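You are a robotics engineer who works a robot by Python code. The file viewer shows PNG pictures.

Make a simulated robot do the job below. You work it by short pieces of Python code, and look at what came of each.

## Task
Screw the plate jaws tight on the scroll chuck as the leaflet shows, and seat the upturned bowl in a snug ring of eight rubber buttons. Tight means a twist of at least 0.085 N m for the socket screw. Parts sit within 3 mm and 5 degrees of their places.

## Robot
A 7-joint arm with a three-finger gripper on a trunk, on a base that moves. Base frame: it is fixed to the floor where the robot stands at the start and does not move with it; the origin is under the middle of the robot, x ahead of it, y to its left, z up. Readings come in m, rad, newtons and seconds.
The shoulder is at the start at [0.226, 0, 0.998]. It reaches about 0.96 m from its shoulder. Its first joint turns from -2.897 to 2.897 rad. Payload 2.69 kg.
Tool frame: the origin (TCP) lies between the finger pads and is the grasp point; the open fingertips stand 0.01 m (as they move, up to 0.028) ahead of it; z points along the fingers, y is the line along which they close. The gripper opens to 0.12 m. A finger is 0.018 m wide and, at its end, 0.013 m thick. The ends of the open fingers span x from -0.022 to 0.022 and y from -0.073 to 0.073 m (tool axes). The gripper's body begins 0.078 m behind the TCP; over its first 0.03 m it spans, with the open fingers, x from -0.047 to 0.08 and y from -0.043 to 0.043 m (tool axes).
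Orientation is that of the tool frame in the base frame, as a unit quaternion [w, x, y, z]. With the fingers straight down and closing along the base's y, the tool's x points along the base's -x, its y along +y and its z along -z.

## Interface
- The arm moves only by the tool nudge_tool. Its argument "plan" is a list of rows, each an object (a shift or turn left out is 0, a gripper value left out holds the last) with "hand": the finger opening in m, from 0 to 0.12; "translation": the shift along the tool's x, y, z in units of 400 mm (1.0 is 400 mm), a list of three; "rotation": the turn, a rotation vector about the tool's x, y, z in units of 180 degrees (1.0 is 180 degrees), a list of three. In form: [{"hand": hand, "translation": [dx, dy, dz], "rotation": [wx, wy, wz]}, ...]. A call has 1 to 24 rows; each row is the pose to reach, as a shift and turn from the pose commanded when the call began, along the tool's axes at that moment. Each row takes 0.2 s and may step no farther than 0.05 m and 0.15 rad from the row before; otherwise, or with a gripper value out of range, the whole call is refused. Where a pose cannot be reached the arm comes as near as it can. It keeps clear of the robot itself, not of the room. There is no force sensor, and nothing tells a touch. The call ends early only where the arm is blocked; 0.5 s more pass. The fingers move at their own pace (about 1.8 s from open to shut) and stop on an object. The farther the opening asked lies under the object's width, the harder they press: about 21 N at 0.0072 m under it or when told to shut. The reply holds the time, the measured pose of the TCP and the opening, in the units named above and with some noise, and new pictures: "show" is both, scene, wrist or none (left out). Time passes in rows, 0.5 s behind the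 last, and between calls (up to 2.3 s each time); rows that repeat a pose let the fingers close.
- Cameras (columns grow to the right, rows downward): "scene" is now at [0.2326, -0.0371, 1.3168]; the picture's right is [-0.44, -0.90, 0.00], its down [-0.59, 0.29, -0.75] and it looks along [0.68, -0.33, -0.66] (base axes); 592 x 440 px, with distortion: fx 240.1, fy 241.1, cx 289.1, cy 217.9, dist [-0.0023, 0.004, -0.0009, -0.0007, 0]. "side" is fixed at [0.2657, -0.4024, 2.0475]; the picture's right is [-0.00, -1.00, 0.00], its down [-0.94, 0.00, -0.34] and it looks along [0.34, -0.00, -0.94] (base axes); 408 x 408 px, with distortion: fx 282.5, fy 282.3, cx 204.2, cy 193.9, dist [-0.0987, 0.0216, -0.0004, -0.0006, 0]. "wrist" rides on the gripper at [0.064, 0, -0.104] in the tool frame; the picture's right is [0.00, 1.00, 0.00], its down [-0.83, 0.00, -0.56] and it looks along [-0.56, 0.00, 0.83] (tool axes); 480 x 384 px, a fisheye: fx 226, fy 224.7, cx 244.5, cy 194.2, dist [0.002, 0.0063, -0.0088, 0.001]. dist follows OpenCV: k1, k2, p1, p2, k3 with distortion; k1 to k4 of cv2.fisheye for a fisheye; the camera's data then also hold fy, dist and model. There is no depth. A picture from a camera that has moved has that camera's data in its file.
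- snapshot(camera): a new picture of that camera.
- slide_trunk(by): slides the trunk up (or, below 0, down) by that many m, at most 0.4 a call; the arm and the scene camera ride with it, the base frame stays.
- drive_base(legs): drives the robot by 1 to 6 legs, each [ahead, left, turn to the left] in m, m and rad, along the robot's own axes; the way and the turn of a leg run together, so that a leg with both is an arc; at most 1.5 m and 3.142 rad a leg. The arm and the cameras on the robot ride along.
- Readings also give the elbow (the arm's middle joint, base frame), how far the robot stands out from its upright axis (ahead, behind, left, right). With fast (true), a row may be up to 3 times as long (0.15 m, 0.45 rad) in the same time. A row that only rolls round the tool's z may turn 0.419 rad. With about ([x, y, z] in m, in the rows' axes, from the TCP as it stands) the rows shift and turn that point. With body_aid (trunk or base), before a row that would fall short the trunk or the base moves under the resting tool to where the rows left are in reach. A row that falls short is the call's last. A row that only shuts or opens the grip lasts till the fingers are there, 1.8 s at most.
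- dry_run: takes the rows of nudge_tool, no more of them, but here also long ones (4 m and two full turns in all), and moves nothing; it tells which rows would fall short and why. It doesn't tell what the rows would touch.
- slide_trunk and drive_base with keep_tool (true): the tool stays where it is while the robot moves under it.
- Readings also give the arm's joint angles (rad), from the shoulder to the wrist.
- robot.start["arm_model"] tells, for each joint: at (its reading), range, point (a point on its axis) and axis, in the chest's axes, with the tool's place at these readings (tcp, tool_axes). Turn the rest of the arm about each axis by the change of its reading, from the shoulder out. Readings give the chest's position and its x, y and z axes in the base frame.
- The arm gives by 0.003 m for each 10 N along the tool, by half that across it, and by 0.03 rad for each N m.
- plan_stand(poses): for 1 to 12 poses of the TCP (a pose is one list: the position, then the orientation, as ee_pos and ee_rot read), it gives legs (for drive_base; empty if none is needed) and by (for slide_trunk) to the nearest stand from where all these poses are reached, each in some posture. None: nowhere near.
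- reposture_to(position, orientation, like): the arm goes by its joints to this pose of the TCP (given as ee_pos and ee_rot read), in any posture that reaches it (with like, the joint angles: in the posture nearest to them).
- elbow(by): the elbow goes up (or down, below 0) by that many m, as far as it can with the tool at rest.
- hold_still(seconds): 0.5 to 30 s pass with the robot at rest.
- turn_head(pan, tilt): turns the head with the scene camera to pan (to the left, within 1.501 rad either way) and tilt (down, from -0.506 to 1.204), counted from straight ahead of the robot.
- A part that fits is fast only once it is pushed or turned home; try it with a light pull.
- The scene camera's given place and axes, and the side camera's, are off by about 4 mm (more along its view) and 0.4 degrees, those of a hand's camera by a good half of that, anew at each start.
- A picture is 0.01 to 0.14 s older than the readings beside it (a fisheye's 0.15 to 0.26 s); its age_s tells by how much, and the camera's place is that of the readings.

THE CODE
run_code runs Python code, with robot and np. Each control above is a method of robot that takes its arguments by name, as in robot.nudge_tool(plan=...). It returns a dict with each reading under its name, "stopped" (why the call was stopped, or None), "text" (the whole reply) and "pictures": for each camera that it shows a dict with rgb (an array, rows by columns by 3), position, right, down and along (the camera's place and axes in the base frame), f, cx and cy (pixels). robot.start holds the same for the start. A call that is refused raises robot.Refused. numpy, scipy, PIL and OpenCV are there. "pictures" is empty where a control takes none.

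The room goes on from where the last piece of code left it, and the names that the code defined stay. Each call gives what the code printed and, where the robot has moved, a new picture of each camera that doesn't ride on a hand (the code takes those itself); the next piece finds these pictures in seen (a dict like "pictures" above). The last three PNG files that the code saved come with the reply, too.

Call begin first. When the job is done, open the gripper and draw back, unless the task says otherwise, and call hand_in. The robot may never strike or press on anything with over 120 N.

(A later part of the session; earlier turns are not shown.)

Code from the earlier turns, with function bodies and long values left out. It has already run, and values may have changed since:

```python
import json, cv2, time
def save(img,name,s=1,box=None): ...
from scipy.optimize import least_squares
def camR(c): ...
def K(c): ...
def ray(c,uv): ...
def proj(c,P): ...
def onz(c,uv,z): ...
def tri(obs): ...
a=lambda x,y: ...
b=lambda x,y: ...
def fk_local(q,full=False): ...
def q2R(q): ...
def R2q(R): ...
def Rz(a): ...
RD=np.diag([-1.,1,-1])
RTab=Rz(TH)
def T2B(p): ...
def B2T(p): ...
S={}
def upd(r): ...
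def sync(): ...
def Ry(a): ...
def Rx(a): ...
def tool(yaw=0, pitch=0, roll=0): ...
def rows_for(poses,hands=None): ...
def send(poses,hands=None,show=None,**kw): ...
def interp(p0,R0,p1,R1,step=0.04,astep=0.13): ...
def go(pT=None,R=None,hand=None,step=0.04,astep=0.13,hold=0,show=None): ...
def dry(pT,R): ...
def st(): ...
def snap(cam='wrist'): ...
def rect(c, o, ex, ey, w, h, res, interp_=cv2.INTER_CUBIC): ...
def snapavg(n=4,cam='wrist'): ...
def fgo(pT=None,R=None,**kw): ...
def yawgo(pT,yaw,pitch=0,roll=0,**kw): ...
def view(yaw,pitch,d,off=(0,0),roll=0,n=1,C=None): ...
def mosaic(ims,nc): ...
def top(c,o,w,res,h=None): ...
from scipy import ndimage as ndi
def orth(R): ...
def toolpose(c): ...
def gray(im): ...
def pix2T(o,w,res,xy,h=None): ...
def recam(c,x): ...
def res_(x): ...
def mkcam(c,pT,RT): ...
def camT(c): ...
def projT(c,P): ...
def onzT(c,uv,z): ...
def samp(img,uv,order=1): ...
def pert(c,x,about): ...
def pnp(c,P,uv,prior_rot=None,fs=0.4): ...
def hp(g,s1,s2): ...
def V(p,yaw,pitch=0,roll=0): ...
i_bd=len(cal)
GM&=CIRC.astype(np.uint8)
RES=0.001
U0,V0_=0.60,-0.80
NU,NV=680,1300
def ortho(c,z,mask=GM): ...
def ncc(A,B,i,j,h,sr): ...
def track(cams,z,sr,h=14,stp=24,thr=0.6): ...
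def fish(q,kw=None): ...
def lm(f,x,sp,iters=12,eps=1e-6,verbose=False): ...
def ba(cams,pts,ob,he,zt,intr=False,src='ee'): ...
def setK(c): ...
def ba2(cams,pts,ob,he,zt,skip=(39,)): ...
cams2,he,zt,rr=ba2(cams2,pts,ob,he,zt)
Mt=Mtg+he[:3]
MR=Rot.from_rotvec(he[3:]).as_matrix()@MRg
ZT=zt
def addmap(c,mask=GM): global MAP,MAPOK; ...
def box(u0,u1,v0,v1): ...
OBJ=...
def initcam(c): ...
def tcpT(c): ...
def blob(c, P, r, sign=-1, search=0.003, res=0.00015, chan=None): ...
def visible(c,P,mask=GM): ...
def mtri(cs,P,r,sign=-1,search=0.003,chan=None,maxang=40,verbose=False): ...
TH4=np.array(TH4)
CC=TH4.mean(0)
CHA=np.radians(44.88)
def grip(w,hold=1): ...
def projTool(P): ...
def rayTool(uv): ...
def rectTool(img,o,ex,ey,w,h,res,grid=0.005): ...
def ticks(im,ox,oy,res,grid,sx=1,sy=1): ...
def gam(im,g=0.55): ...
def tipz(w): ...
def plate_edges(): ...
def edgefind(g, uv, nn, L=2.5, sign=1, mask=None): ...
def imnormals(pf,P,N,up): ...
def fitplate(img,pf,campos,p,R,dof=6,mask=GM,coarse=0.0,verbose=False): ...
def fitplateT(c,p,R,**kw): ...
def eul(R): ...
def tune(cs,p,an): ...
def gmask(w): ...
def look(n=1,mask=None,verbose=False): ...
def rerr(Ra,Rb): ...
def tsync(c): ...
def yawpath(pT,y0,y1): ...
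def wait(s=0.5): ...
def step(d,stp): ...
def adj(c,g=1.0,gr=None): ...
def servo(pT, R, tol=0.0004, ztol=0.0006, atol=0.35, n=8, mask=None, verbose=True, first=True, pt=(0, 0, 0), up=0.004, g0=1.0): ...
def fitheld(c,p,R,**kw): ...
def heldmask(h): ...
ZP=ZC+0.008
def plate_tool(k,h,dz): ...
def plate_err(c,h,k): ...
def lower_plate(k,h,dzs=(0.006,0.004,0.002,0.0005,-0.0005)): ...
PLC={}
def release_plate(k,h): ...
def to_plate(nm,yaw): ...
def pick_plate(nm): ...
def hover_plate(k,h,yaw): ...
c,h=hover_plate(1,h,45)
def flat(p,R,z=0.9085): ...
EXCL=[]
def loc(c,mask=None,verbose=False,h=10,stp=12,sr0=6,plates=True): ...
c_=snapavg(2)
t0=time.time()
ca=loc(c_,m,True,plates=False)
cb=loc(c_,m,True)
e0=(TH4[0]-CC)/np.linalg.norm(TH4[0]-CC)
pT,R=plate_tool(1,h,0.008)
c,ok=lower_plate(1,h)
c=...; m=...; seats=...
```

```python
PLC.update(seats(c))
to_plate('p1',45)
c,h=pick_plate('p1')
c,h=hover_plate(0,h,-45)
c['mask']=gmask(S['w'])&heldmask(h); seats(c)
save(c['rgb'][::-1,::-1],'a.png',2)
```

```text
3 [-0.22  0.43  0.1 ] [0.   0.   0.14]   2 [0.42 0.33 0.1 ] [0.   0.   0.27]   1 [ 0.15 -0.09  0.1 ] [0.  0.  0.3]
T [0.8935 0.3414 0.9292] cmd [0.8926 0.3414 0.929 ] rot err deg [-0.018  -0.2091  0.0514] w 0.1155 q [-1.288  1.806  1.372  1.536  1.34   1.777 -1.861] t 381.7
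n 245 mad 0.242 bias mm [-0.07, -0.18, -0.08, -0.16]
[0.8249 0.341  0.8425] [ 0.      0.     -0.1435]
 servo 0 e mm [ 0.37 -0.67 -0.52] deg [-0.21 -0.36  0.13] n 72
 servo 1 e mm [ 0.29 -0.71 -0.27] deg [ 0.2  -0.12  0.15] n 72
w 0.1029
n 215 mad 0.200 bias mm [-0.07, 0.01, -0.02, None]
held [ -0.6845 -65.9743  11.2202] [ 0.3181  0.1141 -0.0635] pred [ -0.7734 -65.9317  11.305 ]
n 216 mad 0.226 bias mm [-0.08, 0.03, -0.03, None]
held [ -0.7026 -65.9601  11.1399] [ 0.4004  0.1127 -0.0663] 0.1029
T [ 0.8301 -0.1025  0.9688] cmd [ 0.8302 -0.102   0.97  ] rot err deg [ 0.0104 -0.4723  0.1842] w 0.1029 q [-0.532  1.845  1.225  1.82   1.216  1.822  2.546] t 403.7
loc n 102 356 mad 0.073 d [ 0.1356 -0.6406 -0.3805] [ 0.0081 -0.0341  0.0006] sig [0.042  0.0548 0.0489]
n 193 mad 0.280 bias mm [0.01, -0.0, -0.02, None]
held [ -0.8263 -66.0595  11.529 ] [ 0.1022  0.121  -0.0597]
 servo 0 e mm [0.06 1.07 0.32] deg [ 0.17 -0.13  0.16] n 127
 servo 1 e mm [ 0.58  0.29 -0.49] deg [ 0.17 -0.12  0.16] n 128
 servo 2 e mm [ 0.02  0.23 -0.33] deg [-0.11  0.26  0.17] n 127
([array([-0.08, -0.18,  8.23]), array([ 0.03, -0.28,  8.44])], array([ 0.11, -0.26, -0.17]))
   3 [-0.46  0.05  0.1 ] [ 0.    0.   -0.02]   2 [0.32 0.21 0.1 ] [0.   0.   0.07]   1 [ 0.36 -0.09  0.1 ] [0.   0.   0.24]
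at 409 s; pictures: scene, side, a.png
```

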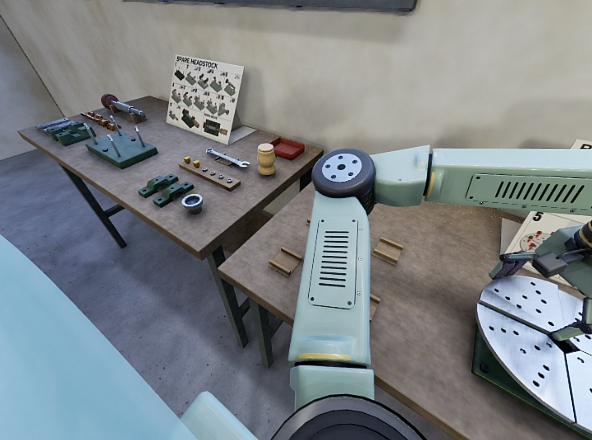

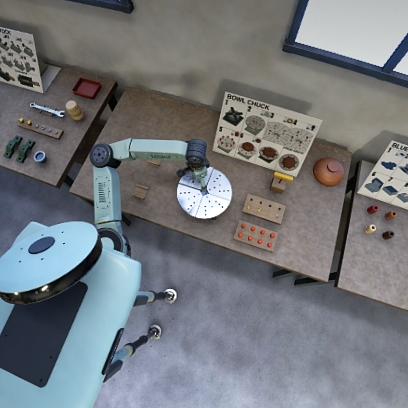

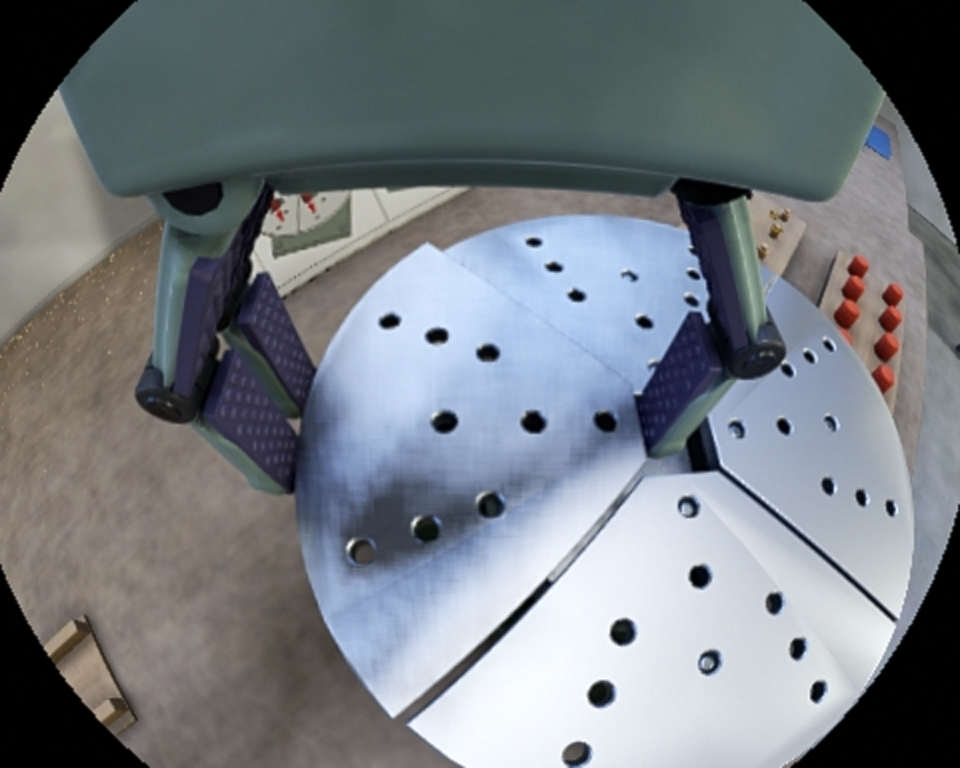

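```python
c,ok=lower_plate(0,h)
if ok:
    c=release_plate(0,h); PLC[0]=flat(*PLC[0])
    go([0.80,-0.149,0.975],tool(0),hand=0.12); wait(1)
    c=snapavg(2); m=gmask(S['w']); c=loc(c,m,True,plates=False); c['mask']=m; adj(c); seats(c,6); PLC.update(seats(c))
save(c['rgb'][::-1,::-1],'a.png',2.5)
```

```text
0.006 tcp err [ 0.97  0.28 -0.17] slip [-0.29 -0.13  0.3 ] ([array([1.23, 0.14, 4.76]), array([1.25, 0.11, 5.68])], array([ 0.83, -0.74, -0.04]))
0.004 tcp err [ 0.13  0.54 -0.54] slip [-0.25 -0.13  0.23] ([array([0.32, 0.44, 2.48]), array([0.33, 0.42, 3.38])], array([ 1.  , -0.52, -0.03]))
0.002 tcp err [ 0.31  0.36 -1.08] slip [-0.12 -0.09 -0.09] ([array([0.34, 0.33, 0.8 ]), array([0.43, 0.24, 1.05])], array([ 0.14, -0.28, -0.16]))
0.0005 tcp err [0.42 0.4  0.09] slip [-0.08 -0.1  -0.06] ([array([0.33, 0.39, 0.63]), array([0.48, 0.24, 0.66])], array([-0.08, -0.13, -0.26]))
-0.0005 tcp err [0.41 0.45 0.55] slip [-0.04 -0.09 -0.09] ([array([0.24, 0.44, 0.25]), array([0.41, 0.26, 0.11])], array([-0.31, -0.08, -0.3 ]))
-0.0015 tcp err [0.48 0.45 1.43] slip [-0.03 -0.11 -0.11] ([array([0.26, 0.42, 0.24]), array([0.44, 0.24, 0.  ])], array([-0.36,  0.05, -0.31]))
-0.003 tcp err [0.34 0.45 2.91] slip [-0.04 -0.11 -0.11] ([array([0.16, 0.38, 0.23]), array([ 0.32,  0.21, -0.02])], array([-0.4 ,  0.03, -0.27]))
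loc n 144 479 mad 0.087 d [-0.449  -0.6861  0.2307] [ 0.029  -0.0919 -0.0317] sig [0.036  0.0395 0.0375]
n 243 mad 0.184 bias mm [0.02, -0.01, 0.05, -0.41]
seat [0.0161 0.7394 0.1339] [-0.5748  0.0354 -0.0467]
loc n 88 0 mad 0.058 d [-0.4522  0.3939 -0.2668] [0.0392 0.0173 0.0386] sig [0.0923 0.078  0.0509]
   3 [-0.32  0.5   0.13] [-0.07 -0.05 -0.  ]   2 [0.47 0.53 0.27] [ 0.02 -0.52  0.18]   1 [0.26 0.1  0.01] [ 0.11 -0.47  0.24]   0 [0.15 0.69 0.16] [0.17 0.1  0.39]
   3 [-0.28  0.48  0.1 ] [0.   0.   0.02]   2 [0.55 0.52 0.1 ] [0.   0.   0.17]   1 [0.31 0.09 0.1 ] [0.  0.  0.3]   0 [0.15 0.72 0.1 ] [0.   0.   0.31]
at 424 s; pictures: scene, side, a.png
```

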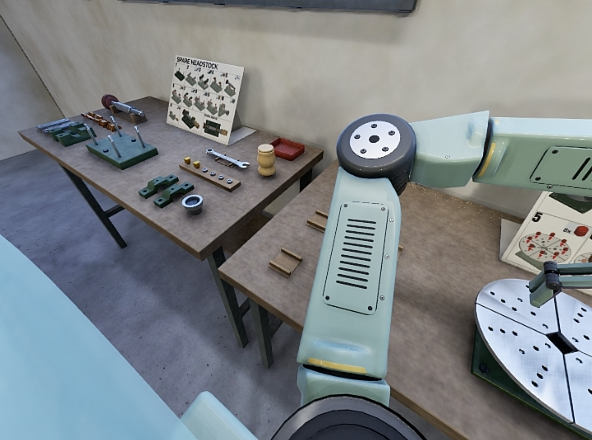

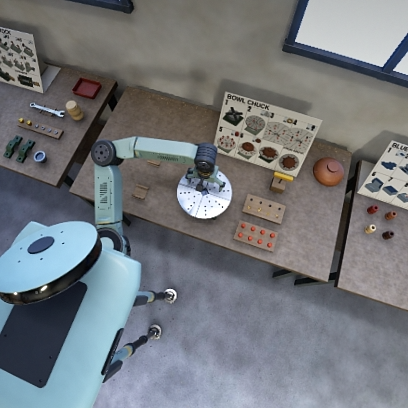

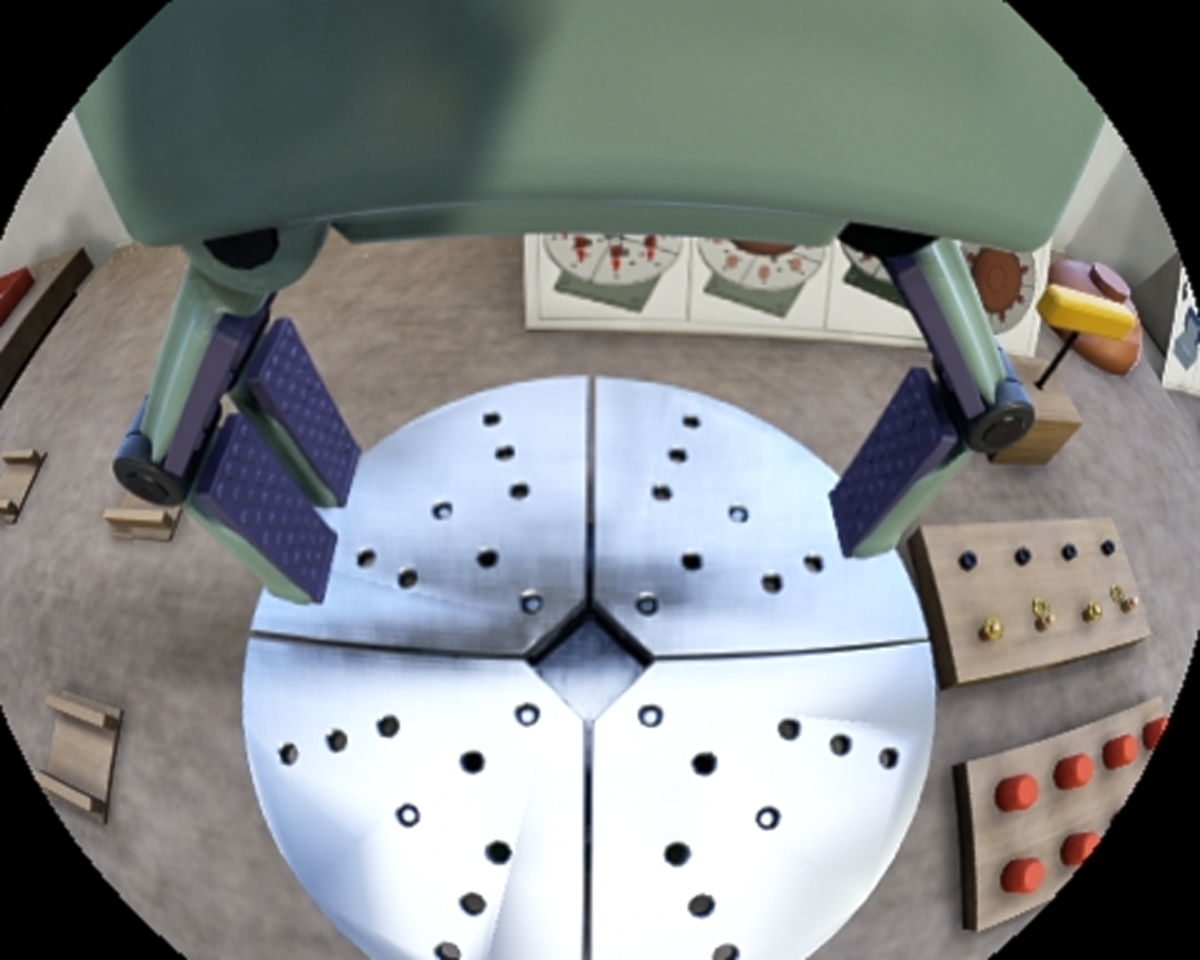

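```python
go([0.78,-0.05,1.02],tool(0))
r=upd(robot.drive_base(legs=[[0.0,-0.33,0]])); sync(); print(r['text'])
r=upd(robot.turn_head(pan=-0.1,tilt=0.8))
cbd=cams2[i_bd:]
save(mosaic([top(c,[0.825,-0.42,0.835],0.2,0.0004,0.11) for c in cbd],3),'a.png')
```

```text
t: 427.7
ee_pos: [0.6139, -0.6093, 1.0185]
ee_rot: [0.001, 0.163, 0.987, 0.001]
gripper_width: 0.1195
joint angles: [-0.744, 1.981, 1.112, 1.943, 1.011, 1.81, 1.782]
elbow: [0.6283, -0.2649, 1.1509]
trunk travel left (down, up): [-0.571, 0.042]
robot x, y, heading: [0.1011, -0.2966, -0.33]
stands out: [0.633, 0.306, 0.306, 0.306]
chest position: [0.2221, -0.3325, 0.9949]
chest axes: [[0.9469, -0.3217, 0.0], [0.3217, 0.9469, -0.0002], [0.0001, 0.0002, 1.0]]
head pan, tilt: [0.599, 0.75]
at 429 s; pictures: scene, side, a.png
```

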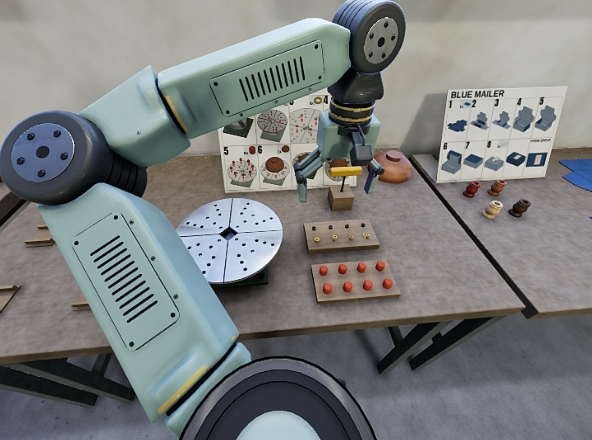

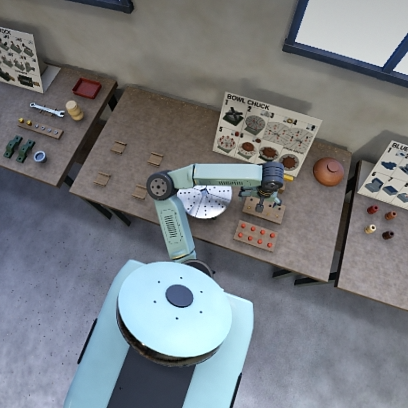

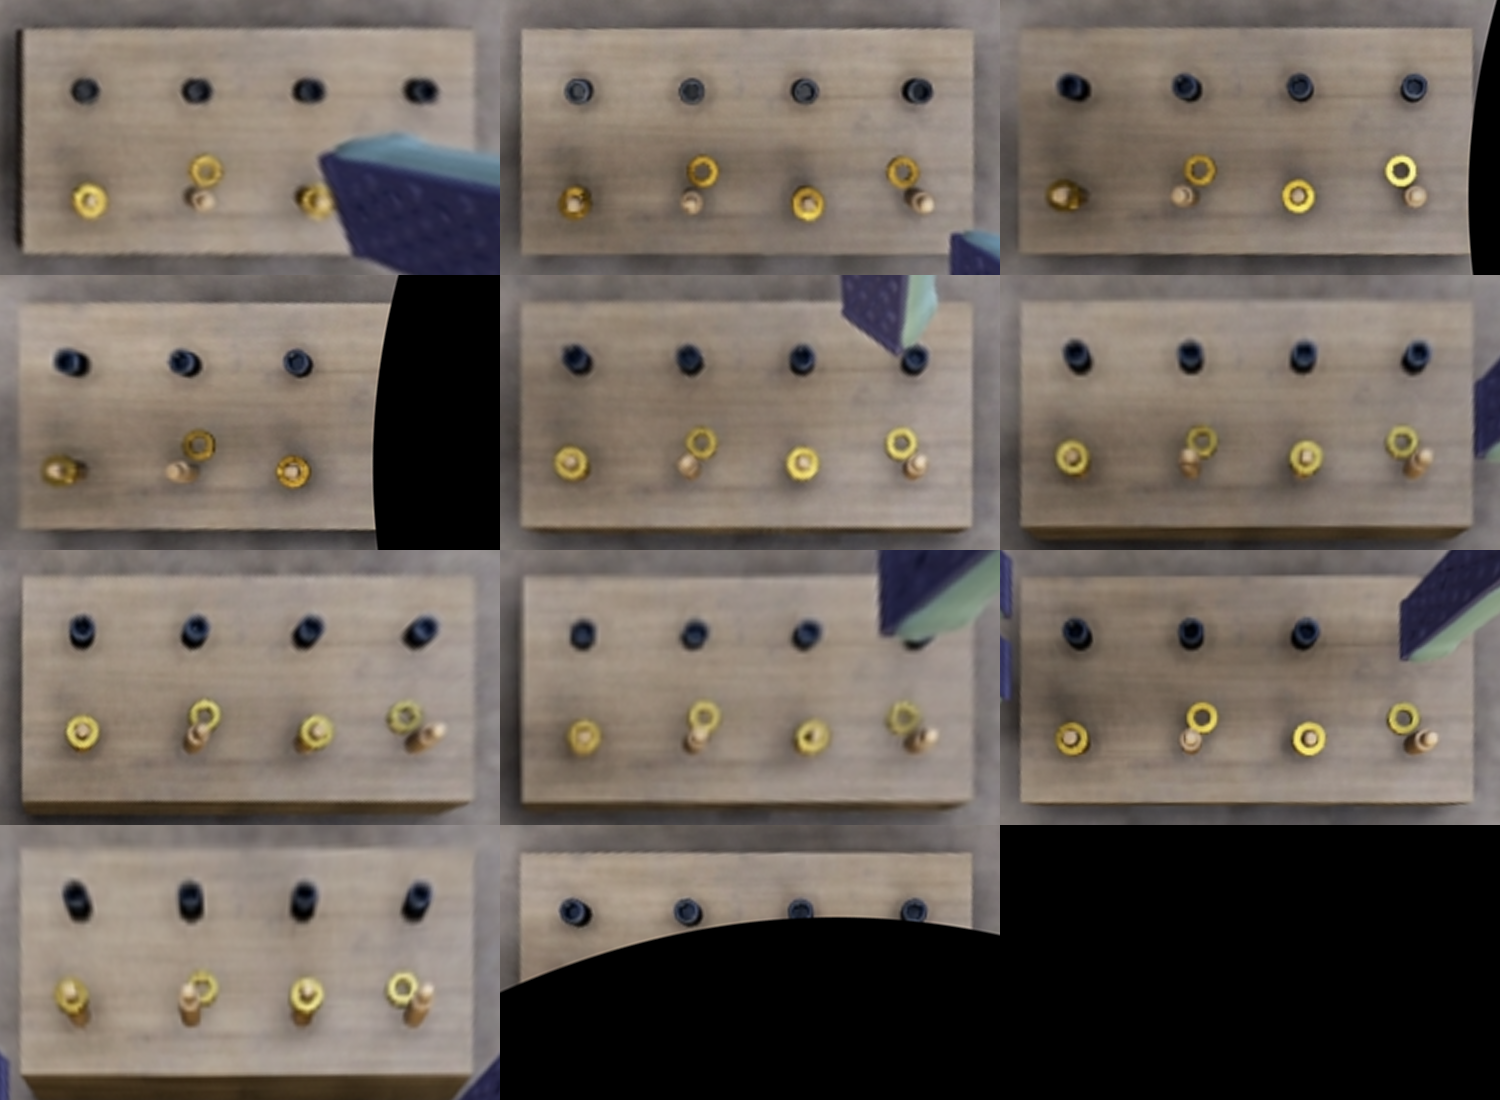

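```python
YEL=(0.6,0.6,-1.2)
def ringblob(c,P,ri=0.0033,ro=0.006,search=0.003,res=0.00015,pf=None):
    w=2*(search+ro*1.4); im=top(c,P,w,res).astype(np.float32); g=(im@np.array(YEL,np.float32))/(im.sum(2)+30)
    g=np.clip(g,0.07,0.2).astype(np.float32)
    n=int(ro*1.3/res); Y,X=np.mgrid[-n:n+1,-n:n+1]*res; rr=np.hypot(X,Y)
    t=(1/(1+np.exp((rr-ro)/0.0003))/(1+np.exp((ri-rr)/0.0003))).astype(np.float32); m=(rr<ro*1.3).astype(np.float32); t=((t-(t*m).sum()/m.sum())*m).astype(np.float32)
    s=cv2.matchTemplate(g,t,cv2.TM_CCORR); k=np.unravel_index(s.argmax(),s.shape); d=[0,0]
    if 0<k[0]<s.shape[0]-1 and 0<k[1]<s.shape[1]-1:
        q=s[k[0]-1:k[0]+2,k[1]-1:k[1]+2].astype(float); d=[(q[0,1]-q[2,1])/2/(q[0,1]+q[2,1]-2*q[1,1]),(q[1,0]-q[1,2])/2/(q[1,0]+q[1,2]-2*q[1,1])]
    return pix2T(P,w,res,(k[1]+n+d[1],k[0]+n+d[0])),s.max()/np.abs(t).sum()
def gtri(cs,P,fn,maxang=40):
    P=np.array(P,float)
    for it in range(3):
        o=[]
        for c in cs:
            d=camT(c)[0]-P
            if visible(c,P,c.get('mask',GM)) and np.degrees(np.arccos(d[2]/np.linalg.norm(d)))<maxang and np.linalg.norm(d)<0.3:
                o.append((c,projT(c,fn(c,P,0.004 if it==0 else 0.0015)[0])))
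        s=least_squares(lambda x:np.concatenate([projT(c,x)-uv for c,uv in o]),P,x_scale=1e-3,loss='cauchy',f_scale=0.25); P=s.x
    print(np.round(P*1e3,2),len(o),'mad %.2f'%(1.48*np.median(np.abs(s.fun))))
    return P
WS=[gtri(cbd,g_,lambda c,P,s:ringblob(c,P,search=s)) for g_ in ([0.801,-0.351,0.845],[0.812,-0.401,0.836],[0.801,-0.441,0.845],[0.812,-0.481,0.836])]
PEG=[gtri(cbd,[0.801,v,0.849],lambda c,P,s:blob(c,P,0.0022,1,s)) for v in (-0.396,-0.486)]
SC=[gtri(cbd,[0.8435,v,0.838],lambda c,P,s:blob(c,P,0.005,-1,s)) for v in (-0.351,-0.396,-0.441,-0.486)]
BT=[gtri(cbd,[u,v,0.845],lambda c,P,s:blob(c,P,0.009,1,s,chan=(1,-.5,-.5))) for u in (0.716,0.671) for v in (-0.351,-0.396,-0.441,-0.486)]
go([0.78,-0.41,0.95],tool(0,20)); go([0.775,-0.41,0.895],tool(0,30)); wait(0.7); cl1=look(3,verbose=True); adj(cl1)
save(cl1['rgb'][::-1,::-1],'a.png',7,(130,170,350,290))
```

```text
[ 801.72 -352.73  846.2 ] 8 mad 0.50
[ 811.8  -400.96  837.14] 9 mad 0.24
[ 801.43 -440.57  845.04] 8 mad 0.30
[ 811.51 -479.92  837.15] 5 mad 0.14
[ 801.44 -397.21  848.84] 9 mad 0.27
[ 801.58 -484.87  847.95] 5 mad 0.13
[ 843.72 -352.75  838.81] 9 mad 0.11
[ 843.66 -396.74  838.81] 10 mad 0.12
[ 843.57 -440.64  838.78] 6 mad 0.12
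[ 843.67 -484.78  838.59] 4 mad 0.08
[ 715.48 -352.67  845.04] 5 mad 0.07
[ 715.38 -396.72  846.47] 7 mad 0.23
[ 715.51 -440.67  845.65] 8 mad 0.30
[ 715.45 -484.64  846.17] 5 mad 0.27
[ 671.34 -352.58  845.11] 4 mad 0.16
[ 671.47 -396.62  844.87] 4 mad 0.10
[ 671.47 -440.4   845.84] 6 mad 0.26
[ 671.49 -484.58  845.67] 5 mad 0.21
loc n 90 0 mad 0.087 d [-1.5405  0.2149  0.018 ] [ 0.0325 -0.0348  0.1153] sig [0.0432 0.0687 0.0202]
at 432 s; pictures: scene, side, a.png
```

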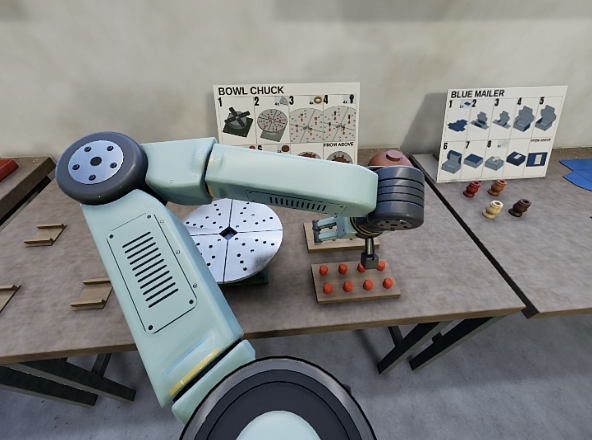

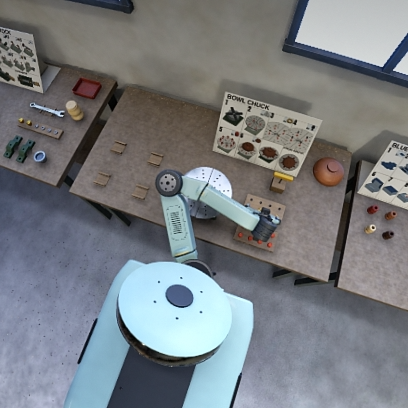

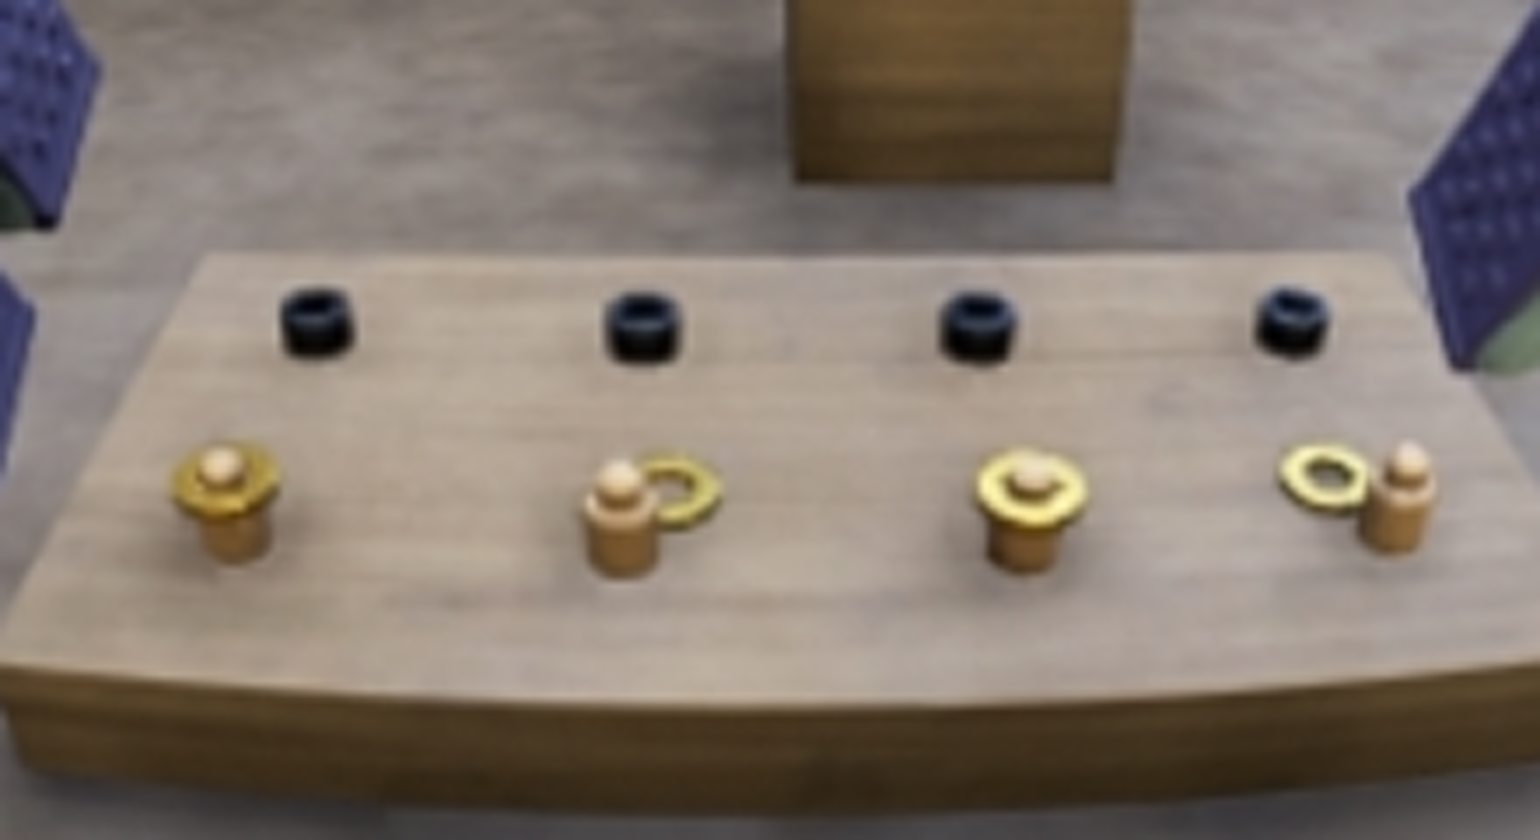

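```python
go([0.78,-0.43,0.94],tool(0,0)); go([0.80,-0.59,0.90],tool(0),hand=0.012); grip(0.012,3)
c=servo([0.80,-0.59,ZT+0.027+0.004],tool(0),tol=0.002,ztol=0.0005,atol=0.3)
for dz in [3,2,1,0,-1,-2,-3,-1,1]:
    go([0.80,-0.59,ZT+0.027+dz*1e-3],step=0.001); wait(0.5); c=look(); print(dz,np.round((c['T']-[0.8,-0.59,ZT])*1e3,2),np.round(rerr(c['TR'],RD),2),S['w'],c['n'])
go([0.80,-0.59,0.90])
# board top from its edges
def vplane(c,u,v,z,w=0.03,h=0.03,res=0.00006,g=0.002): return ticks(gam(rect(c,[u,v,z],[0,-1,0],[0,0,-1],w,h,res),0.8),-v,-z,res,g,-1,-1)
def circ(im,c,P,r,s,o=(0,0),col=(0,255,0),flip=True):
    an=np.linspace(0,2*np.pi,40); uv=projT(c,np.c_[P[0]+r*np.cos(an),P[1]+r*np.sin(an),np.full(40,P[2])])
    if flip: uv=np.array([479,383])-uv
    uv=(uv-o+0.5)*s-0.5; cv2.polylines(im,[np.round(uv*16).astype(np.int32)],False,col,1,cv2.LINE_AA,4)
def crop(c,P,hw=25,s=10,g=0.8):
    uv=np.array([479,383])-projT(c,P); o=np.round(uv).astype(int)-hw; o=np.clip(o,0,[480-2*hw,384-2*hw])
    return np.ascontiguousarray(gam(cv2.resize(c['rgb'][::-1,::-1][o[1]:o[1]+2*hw,o[0]:o[0]+2*hw],None,fx=s,fy=s,interpolation=cv2.INTER_CUBIC),g)),o
ims=[]
for cx in (cl1,cams2[38]):
    for P,cs_ in [((0.8015,-0.3967),[(0.8358,.00375),(0.8438,.00375),(0.8478,0.0025)]),((0.8015,-0.4406),[(0.8358,.00375),(0.8452,.006),(0.8452,0.0032)]),((0.8437,-0.3967),[(0.8358,.005),(0.8418,.005),(0.8418,.0028)])]:
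        im,o=crop(cx,[*P,0.842],20,13)
        for z,r_ in cs_: circ(im,cx,[*P,z],r_,13,o)
        ims.append(im)
save(mosaic(ims,3),'a.png')
```

```text
servo 0 e mm [ 1.81 -1.53 -1.16] deg [ 0.38 -0.26 -0.23] n 71
 servo 1 e mm [-1.11 -0.07 -0.32] deg [-0.28 -0.2   0.23] n 72
3 [ 0.99 -0.87 30.22] [ 0.18  0.23 -0.23] 0.0123 69
2 [ 1.07  0.07 29.22] [ 0.21  0.12 -0.26] 0.0123 72
1 [ 1.05 -0.01 28.27] [ 0.28  0.14 -0.24] 0.0123 72
0 [ 1.06  0.03 28.05] [ 0.15  0.07 -0.22] 0.0119 72
-1 [ 1.05 -0.01 27.99] [ 0.07  0.01 -0.27] 0.0119 72
-2 [ 1.04 -0.03 27.99] [ 0.11 -0.02 -0.25] 0.0119 72
-3 [ 1.09 -0.03 27.98] [ 0.13  0.08 -0.26] 0.0119 72
-1 [ 1.03 -0.02 27.97] [ 0.1   0.   -0.25] 0.0119 72
1 [ 1.6  -0.09 27.96] [ 0.15  0.2  -0.29] 0.0119 72
at 448 s; pictures: scene, side, a.png
```

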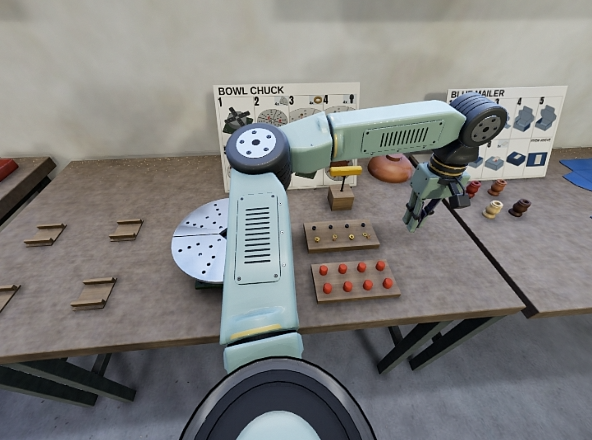

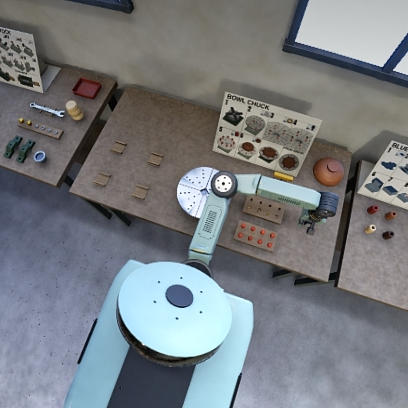

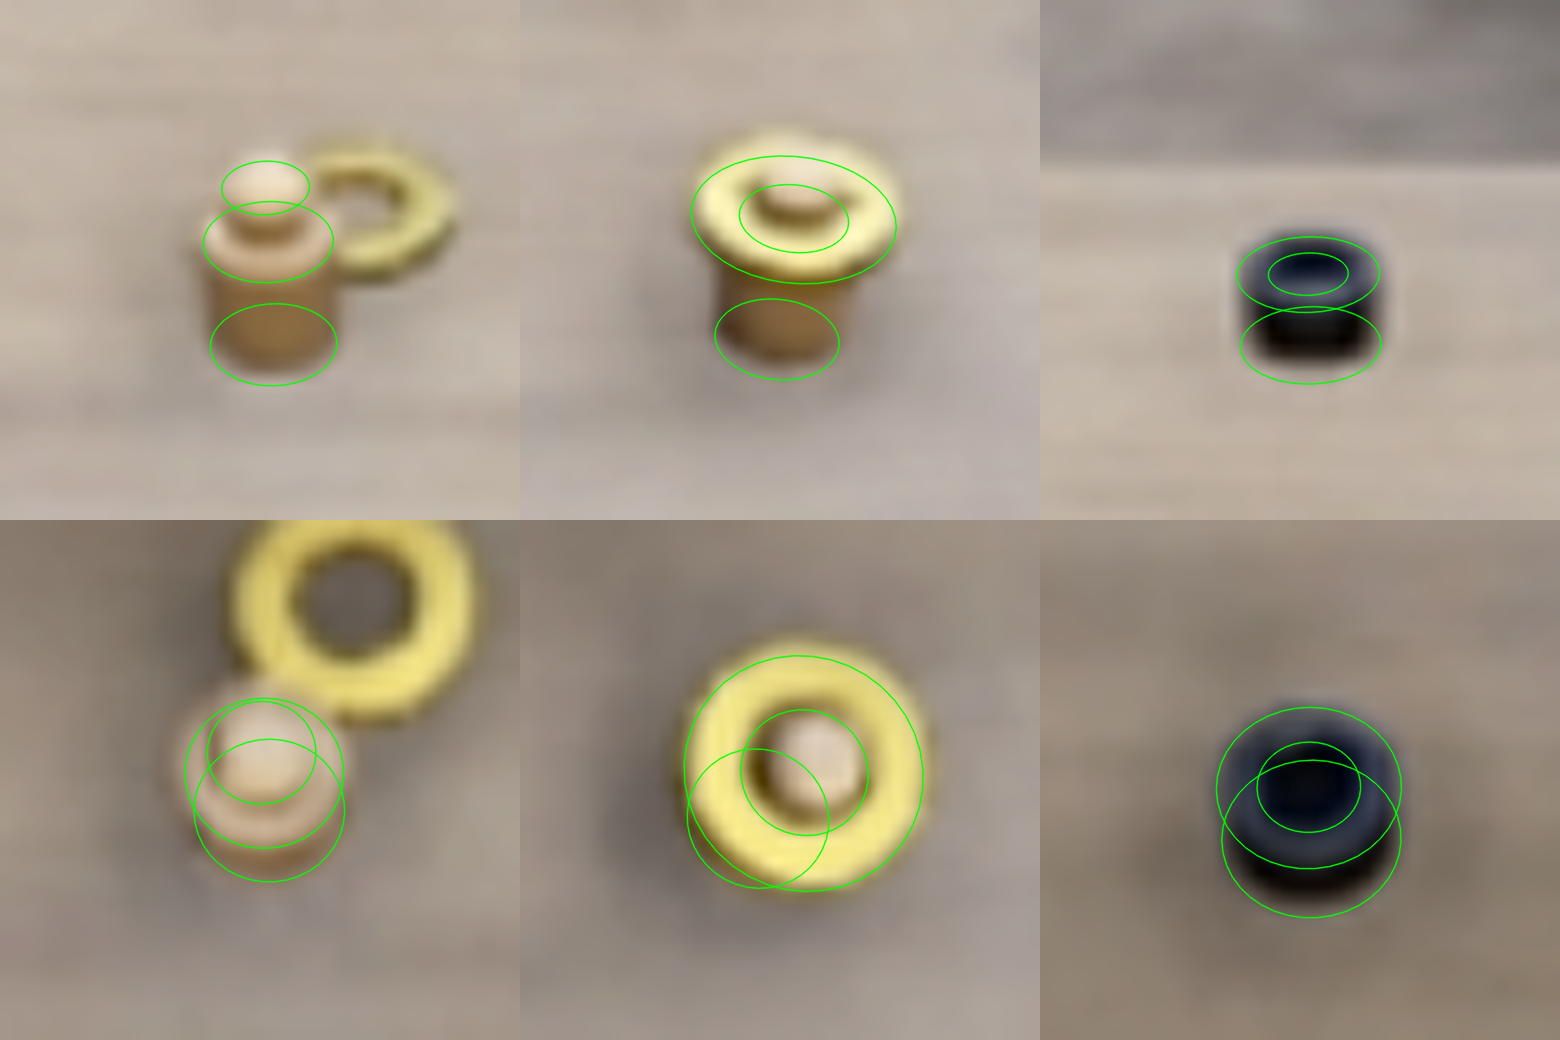

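```python
def tipz(w): return 0.029-(0.0604-np.sqrt(0.0604**2-(w/2-0.017)**2))
def fitrect(cs,x):
    def mk(x):
        P=[];N=[]
        for t in np.linspace(0.05,0.95,25):
            P+=[[x[0],x[2]+t*(x[3]-x[2]),x[4]],[x[1],x[2]+t*(x[3]-x[2]),x[4]],[x[0]+t*(x[1]-x[0]),x[2],x[4]],[x[0]+t*(x[1]-x[0]),x[3],x[4]]]; N+=[[-1,0,0],[1,0,0],[0,-1,0],[0,1,0]]
        P=np.array(P); m=P.mean(0); return (P-m)@Rz(x[5]).T+m,np.array(N,float)
    for it in range(3):
        W,NW=mk(x); D=[]
        for c in cs:
            g=ndi.spline_filter(gray(c['rgb']),3); uv,nn,_=imnormals(lambda P:projT(c,P),W,NW,np.array([0,0,1.])); off,stg=edgefind(g,uv,nn,2.5-it*.6,1,GM)
            D.append((stg>6,(uv+off[:,None]*nn)[stg>6],nn[stg>6]))
        s=least_squares(lambda x:np.concatenate([((projT(c,mk(x)[0][u])-t)*n).sum(1) for c,(u,t,n) in zip(cs,D)]),x,x_scale=1e-3,loss='cauchy',f_scale=0.3); x=s.x
    print(x*1e3,1.48*np.median(np.abs(s.fun))); return x
xb=fitrect(cbd+[cl1],np.array([0.779,0.8685,-0.5085,-0.329,0.8365,0]))
xb2=fitrect(cbd,np.array([0.649,0.738,-0.5085,-0.329,0.833,0]))
def toolcam(c): 
    d=mkcam(setK(c),RD@Mt,RD@MR); return d
def ring_in_tool(c,z,x=0,y=0.0008):
    ct=toolcam(c); Q,sc_=ringblob(ct,RD@[x,y,z],search=0.003); q=RD@Q
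    d=q-Mt; q0=Mt+d*(0-Mt[0])/d[0]
    return q,q0,sc_
def toolcrop(c,P,hw=30,s=10,g=0.8): return crop(toolcam(c),RD@np.array(P,float),hw,s,g)[0]
Wk=WS[2].copy(); Wk[2]=0.8460
go([Wk[0],Wk[1]-0.0008,0.90],tool(0),hand=0.022); grip(0.022,2); wait(0.5); c=look(2); adj(c)
Q,_=ringblob(c,Wk); print(Q*1e3)
c=servo([Q[0],Q[1]-0.0008,0.8720],tool(0),tol=0.0005,ztol=0.0004,g0=0.5)
ims=[toolcrop(c,[0,0,0.027],45,7)]
grip(0.013,2); grip(0.0075,3); wait(0.5); c=look(2); print(S['w'],ring_in_tool(c,c['T'][2]-0.846)); ims.append(toolcrop(c,[0,0,0.027],45,7))
save(mosaic(ims,2),'a.png')
```

```text
[ 778.8385  868.2946 -508.3606 -329.0721  836.4718   -0.5994] 0.19477846350979403
[ 648.9895  738.5252 -508.1732 -328.8542  832.5137   -0.3746] 0.22951302800775036
[ 801.5253 -440.6464  846.    ]
 servo 0 e mm [0.39 0.26 0.25] deg [ 0.16  0.07 -0.21] n 236
0.0096 (array([-0.0008,  0.0006,  0.0258]), array([0.    , 0.0006, 0.0242]), np.float32(0.034436837))
at 454 s; pictures: scene, side, a.png
```

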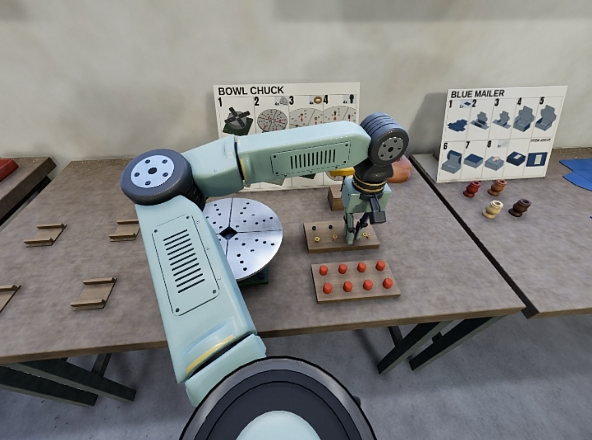

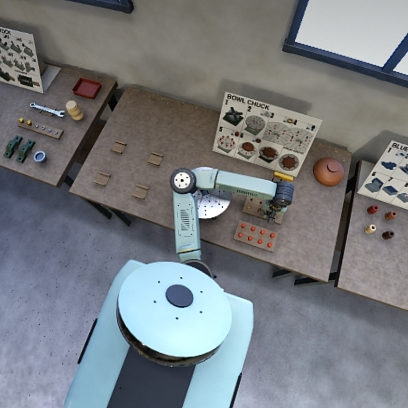

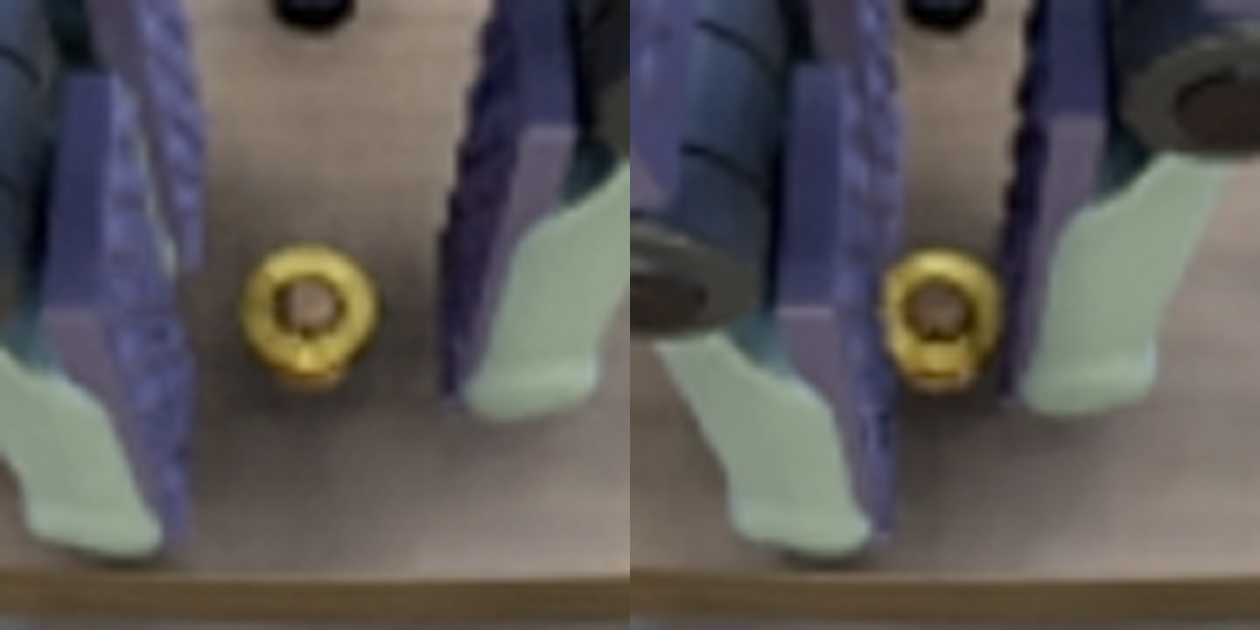

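```python
go(B2T(S['cp'])+[0,0,0.008],step=0.002); go(B2T(S['cp'])+[0,0,0.03],step=0.015); wait(0.5); c=look(4); print(S['w'],ring_in_tool(c,0.026))
ct=toolcam(c); im,o=crop(ct,RD@[0,0,0.026],22,16); im2=im.copy()
for r_ in (0.006,0.0032): circ(im2,ct,RD@[0,0.0008,0.0258],r_,16,o)
save(mosaic([im,im2],2),'a.png')
```

```text
0.0096 (array([-0.0001,  0.0009,  0.026 ]), array([0.    , 0.0009, 0.0258]), np.float32(0.05005775))
at 457 s; pictures: scene, side, a.png
```

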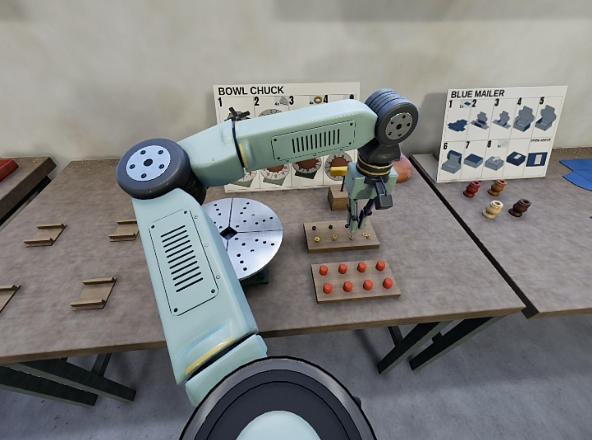

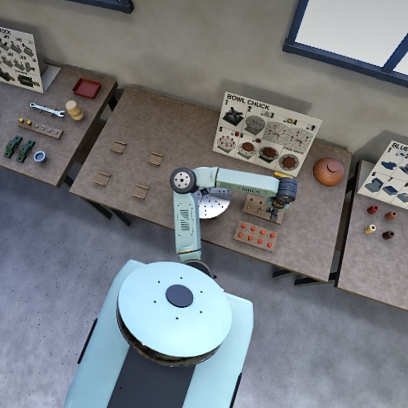

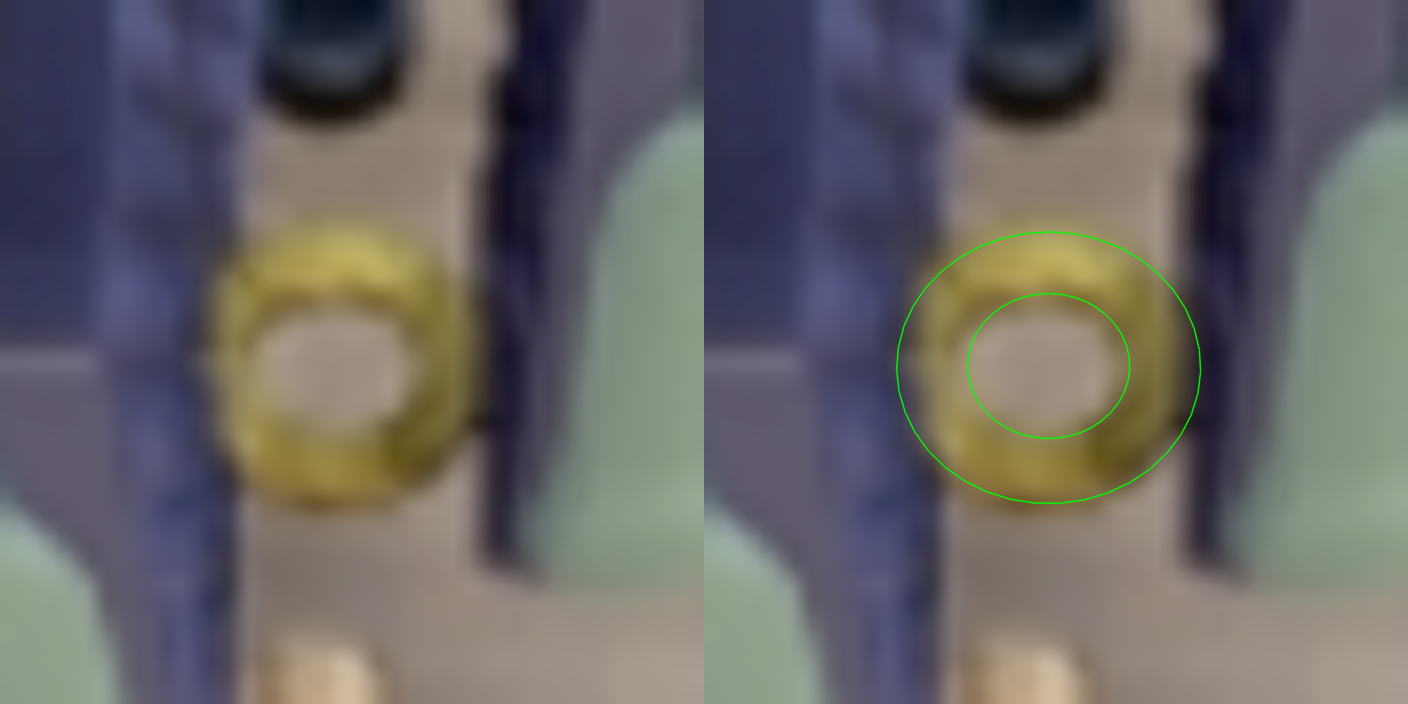

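```python
ZP=0.9085
def holeT(k,x=0.048,y=0): p,R=PLC[k]; return p+R@[x,y,0]
def wtarget(k):
    t=TH4[k].copy(); t[:2]+=0.4*(holeT(k)-t)[:2]; t[2]=ZP; return t
def heldbox(r=0.009):
    m=np.ones((384,480),np.uint8); cv2.fillConvexPoly(m,cv2.convexHull(np.round(projTool([[x,y,z] for x in(-r,r) for y in(-r,r) for z in (0.01,0.045)])).astype(np.int32)),0); return m
def hover_washer(k,hw,yaw=0,y0=0):
    p0=B2T(S['cp']); go([p0[0],p0[1],0.965]); t=wtarget(k); R=tool(yaw); RT=RTab.T@R
    yawpath([t[0],t[1],0.965],y0,yaw); wait(0.5); c=look(2,mask=heldbox(),verbose=True); adj(c); seats(c); print(ring_in_tool(c,hw[2]))
    pT=t-RT@[hw[0],hw[1],0]; pT[2]=ZP+0.028+0.003; go(pT,R,step=0.01); wait(0.5); adj(look(mask=heldbox()),0.5)
    pT[2]=ZP+0.028+0.0004
    c=servo(pT,R,tol=0.00025,ztol=0.00055,atol=0.5,mask=heldbox(),pt=hw,g0=0.4,n=14,up=0.003); return c
hw=np.array([0,0.0009,0.0258])
c=hover_washer(0,hw)
save(mosaic([toolcrop(c,[0,0,0.027],30,12),c['rgb'][::-1,::-1]],2),'a.png')
```

```text
loc n 99 549 mad 0.067 d [ 0.4584 -0.1046  0.2766] [ 0.0296  0.0812 -0.0735] sig [0.0402 0.0371 0.0299]
   3 [-0.27  0.45  0.  ] [ 0.    0.   -0.08]   2 [0.61 0.47 0.  ] [0.   0.   0.15]   1 [0.36 0.07 0.  ] [0.   0.   0.52]   0 [-0.05  0.78  0.  ] [0.   0.   0.04]
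(array([-0.0001,  0.0011,  0.0258]), array([0.    , 0.0011, 0.0256]), np.float32(0.045035593))
 servo 0 e mm [ 0.32 -0.5  -0.08] deg [0.17 0.05 0.33] n 114
 servo 1 e mm [-0.68  0.36 -0.06] deg [-0.32  0.09  0.33] n 113
 servo 2 e mm [ 0.46 -0.51 -0.24] deg [ 0.19  0.02 -0.16] n 114
 servo 3 e mm [ 0.48 -0.44 -0.23] deg [ 0.18  0.05 -0.17] n 114
 servo 4 e mm [ 0.63 -0.49 -0.16] deg [-0.35 -0.41 -0.17] n 116
 servo 5 e mm [ 0.75  0.48 -0.56] deg [-0.12 -0.22  0.1 ] n 115
 servo 6 e mm [ 0.69 -0.53 -0.03] deg [-0.12 -0.16  0.09] n 115
 servo 7 e mm [-0.22 -0.14 -0.5 ] deg [-0.15 -0.17  0.09] n 115
 servo 8 e mm [-0.23 -0.14 -0.01] deg [-0.1  -0.16  0.1 ] n 115
 servo 9 e mm [-0.19  0.46 -0.04] deg [-0.06  0.3   0.08] n 114
 servo 10 e mm [-0.16  0.29 -0.03] deg [-0.11  0.36  0.08] n 113
 servo 11 e mm [ 0.15  0.65 -0.06] deg [ 0.33 -0.13  0.1 ] n 115
 servo 12 e mm [ 0.12 -0.26  0.01] deg [ 0.28 -0.07  0.09] n 115
 servo 13 e mm [ 0.12 -0.51 -0.02] deg [-0.19  0.02  0.09] n 115
 servo 14 e mm [ 0.24 -0.41 -0.02] deg [-0.17  0.02  0.1 ] n 115
at 483 s; pictures: scene, side, a.png
```

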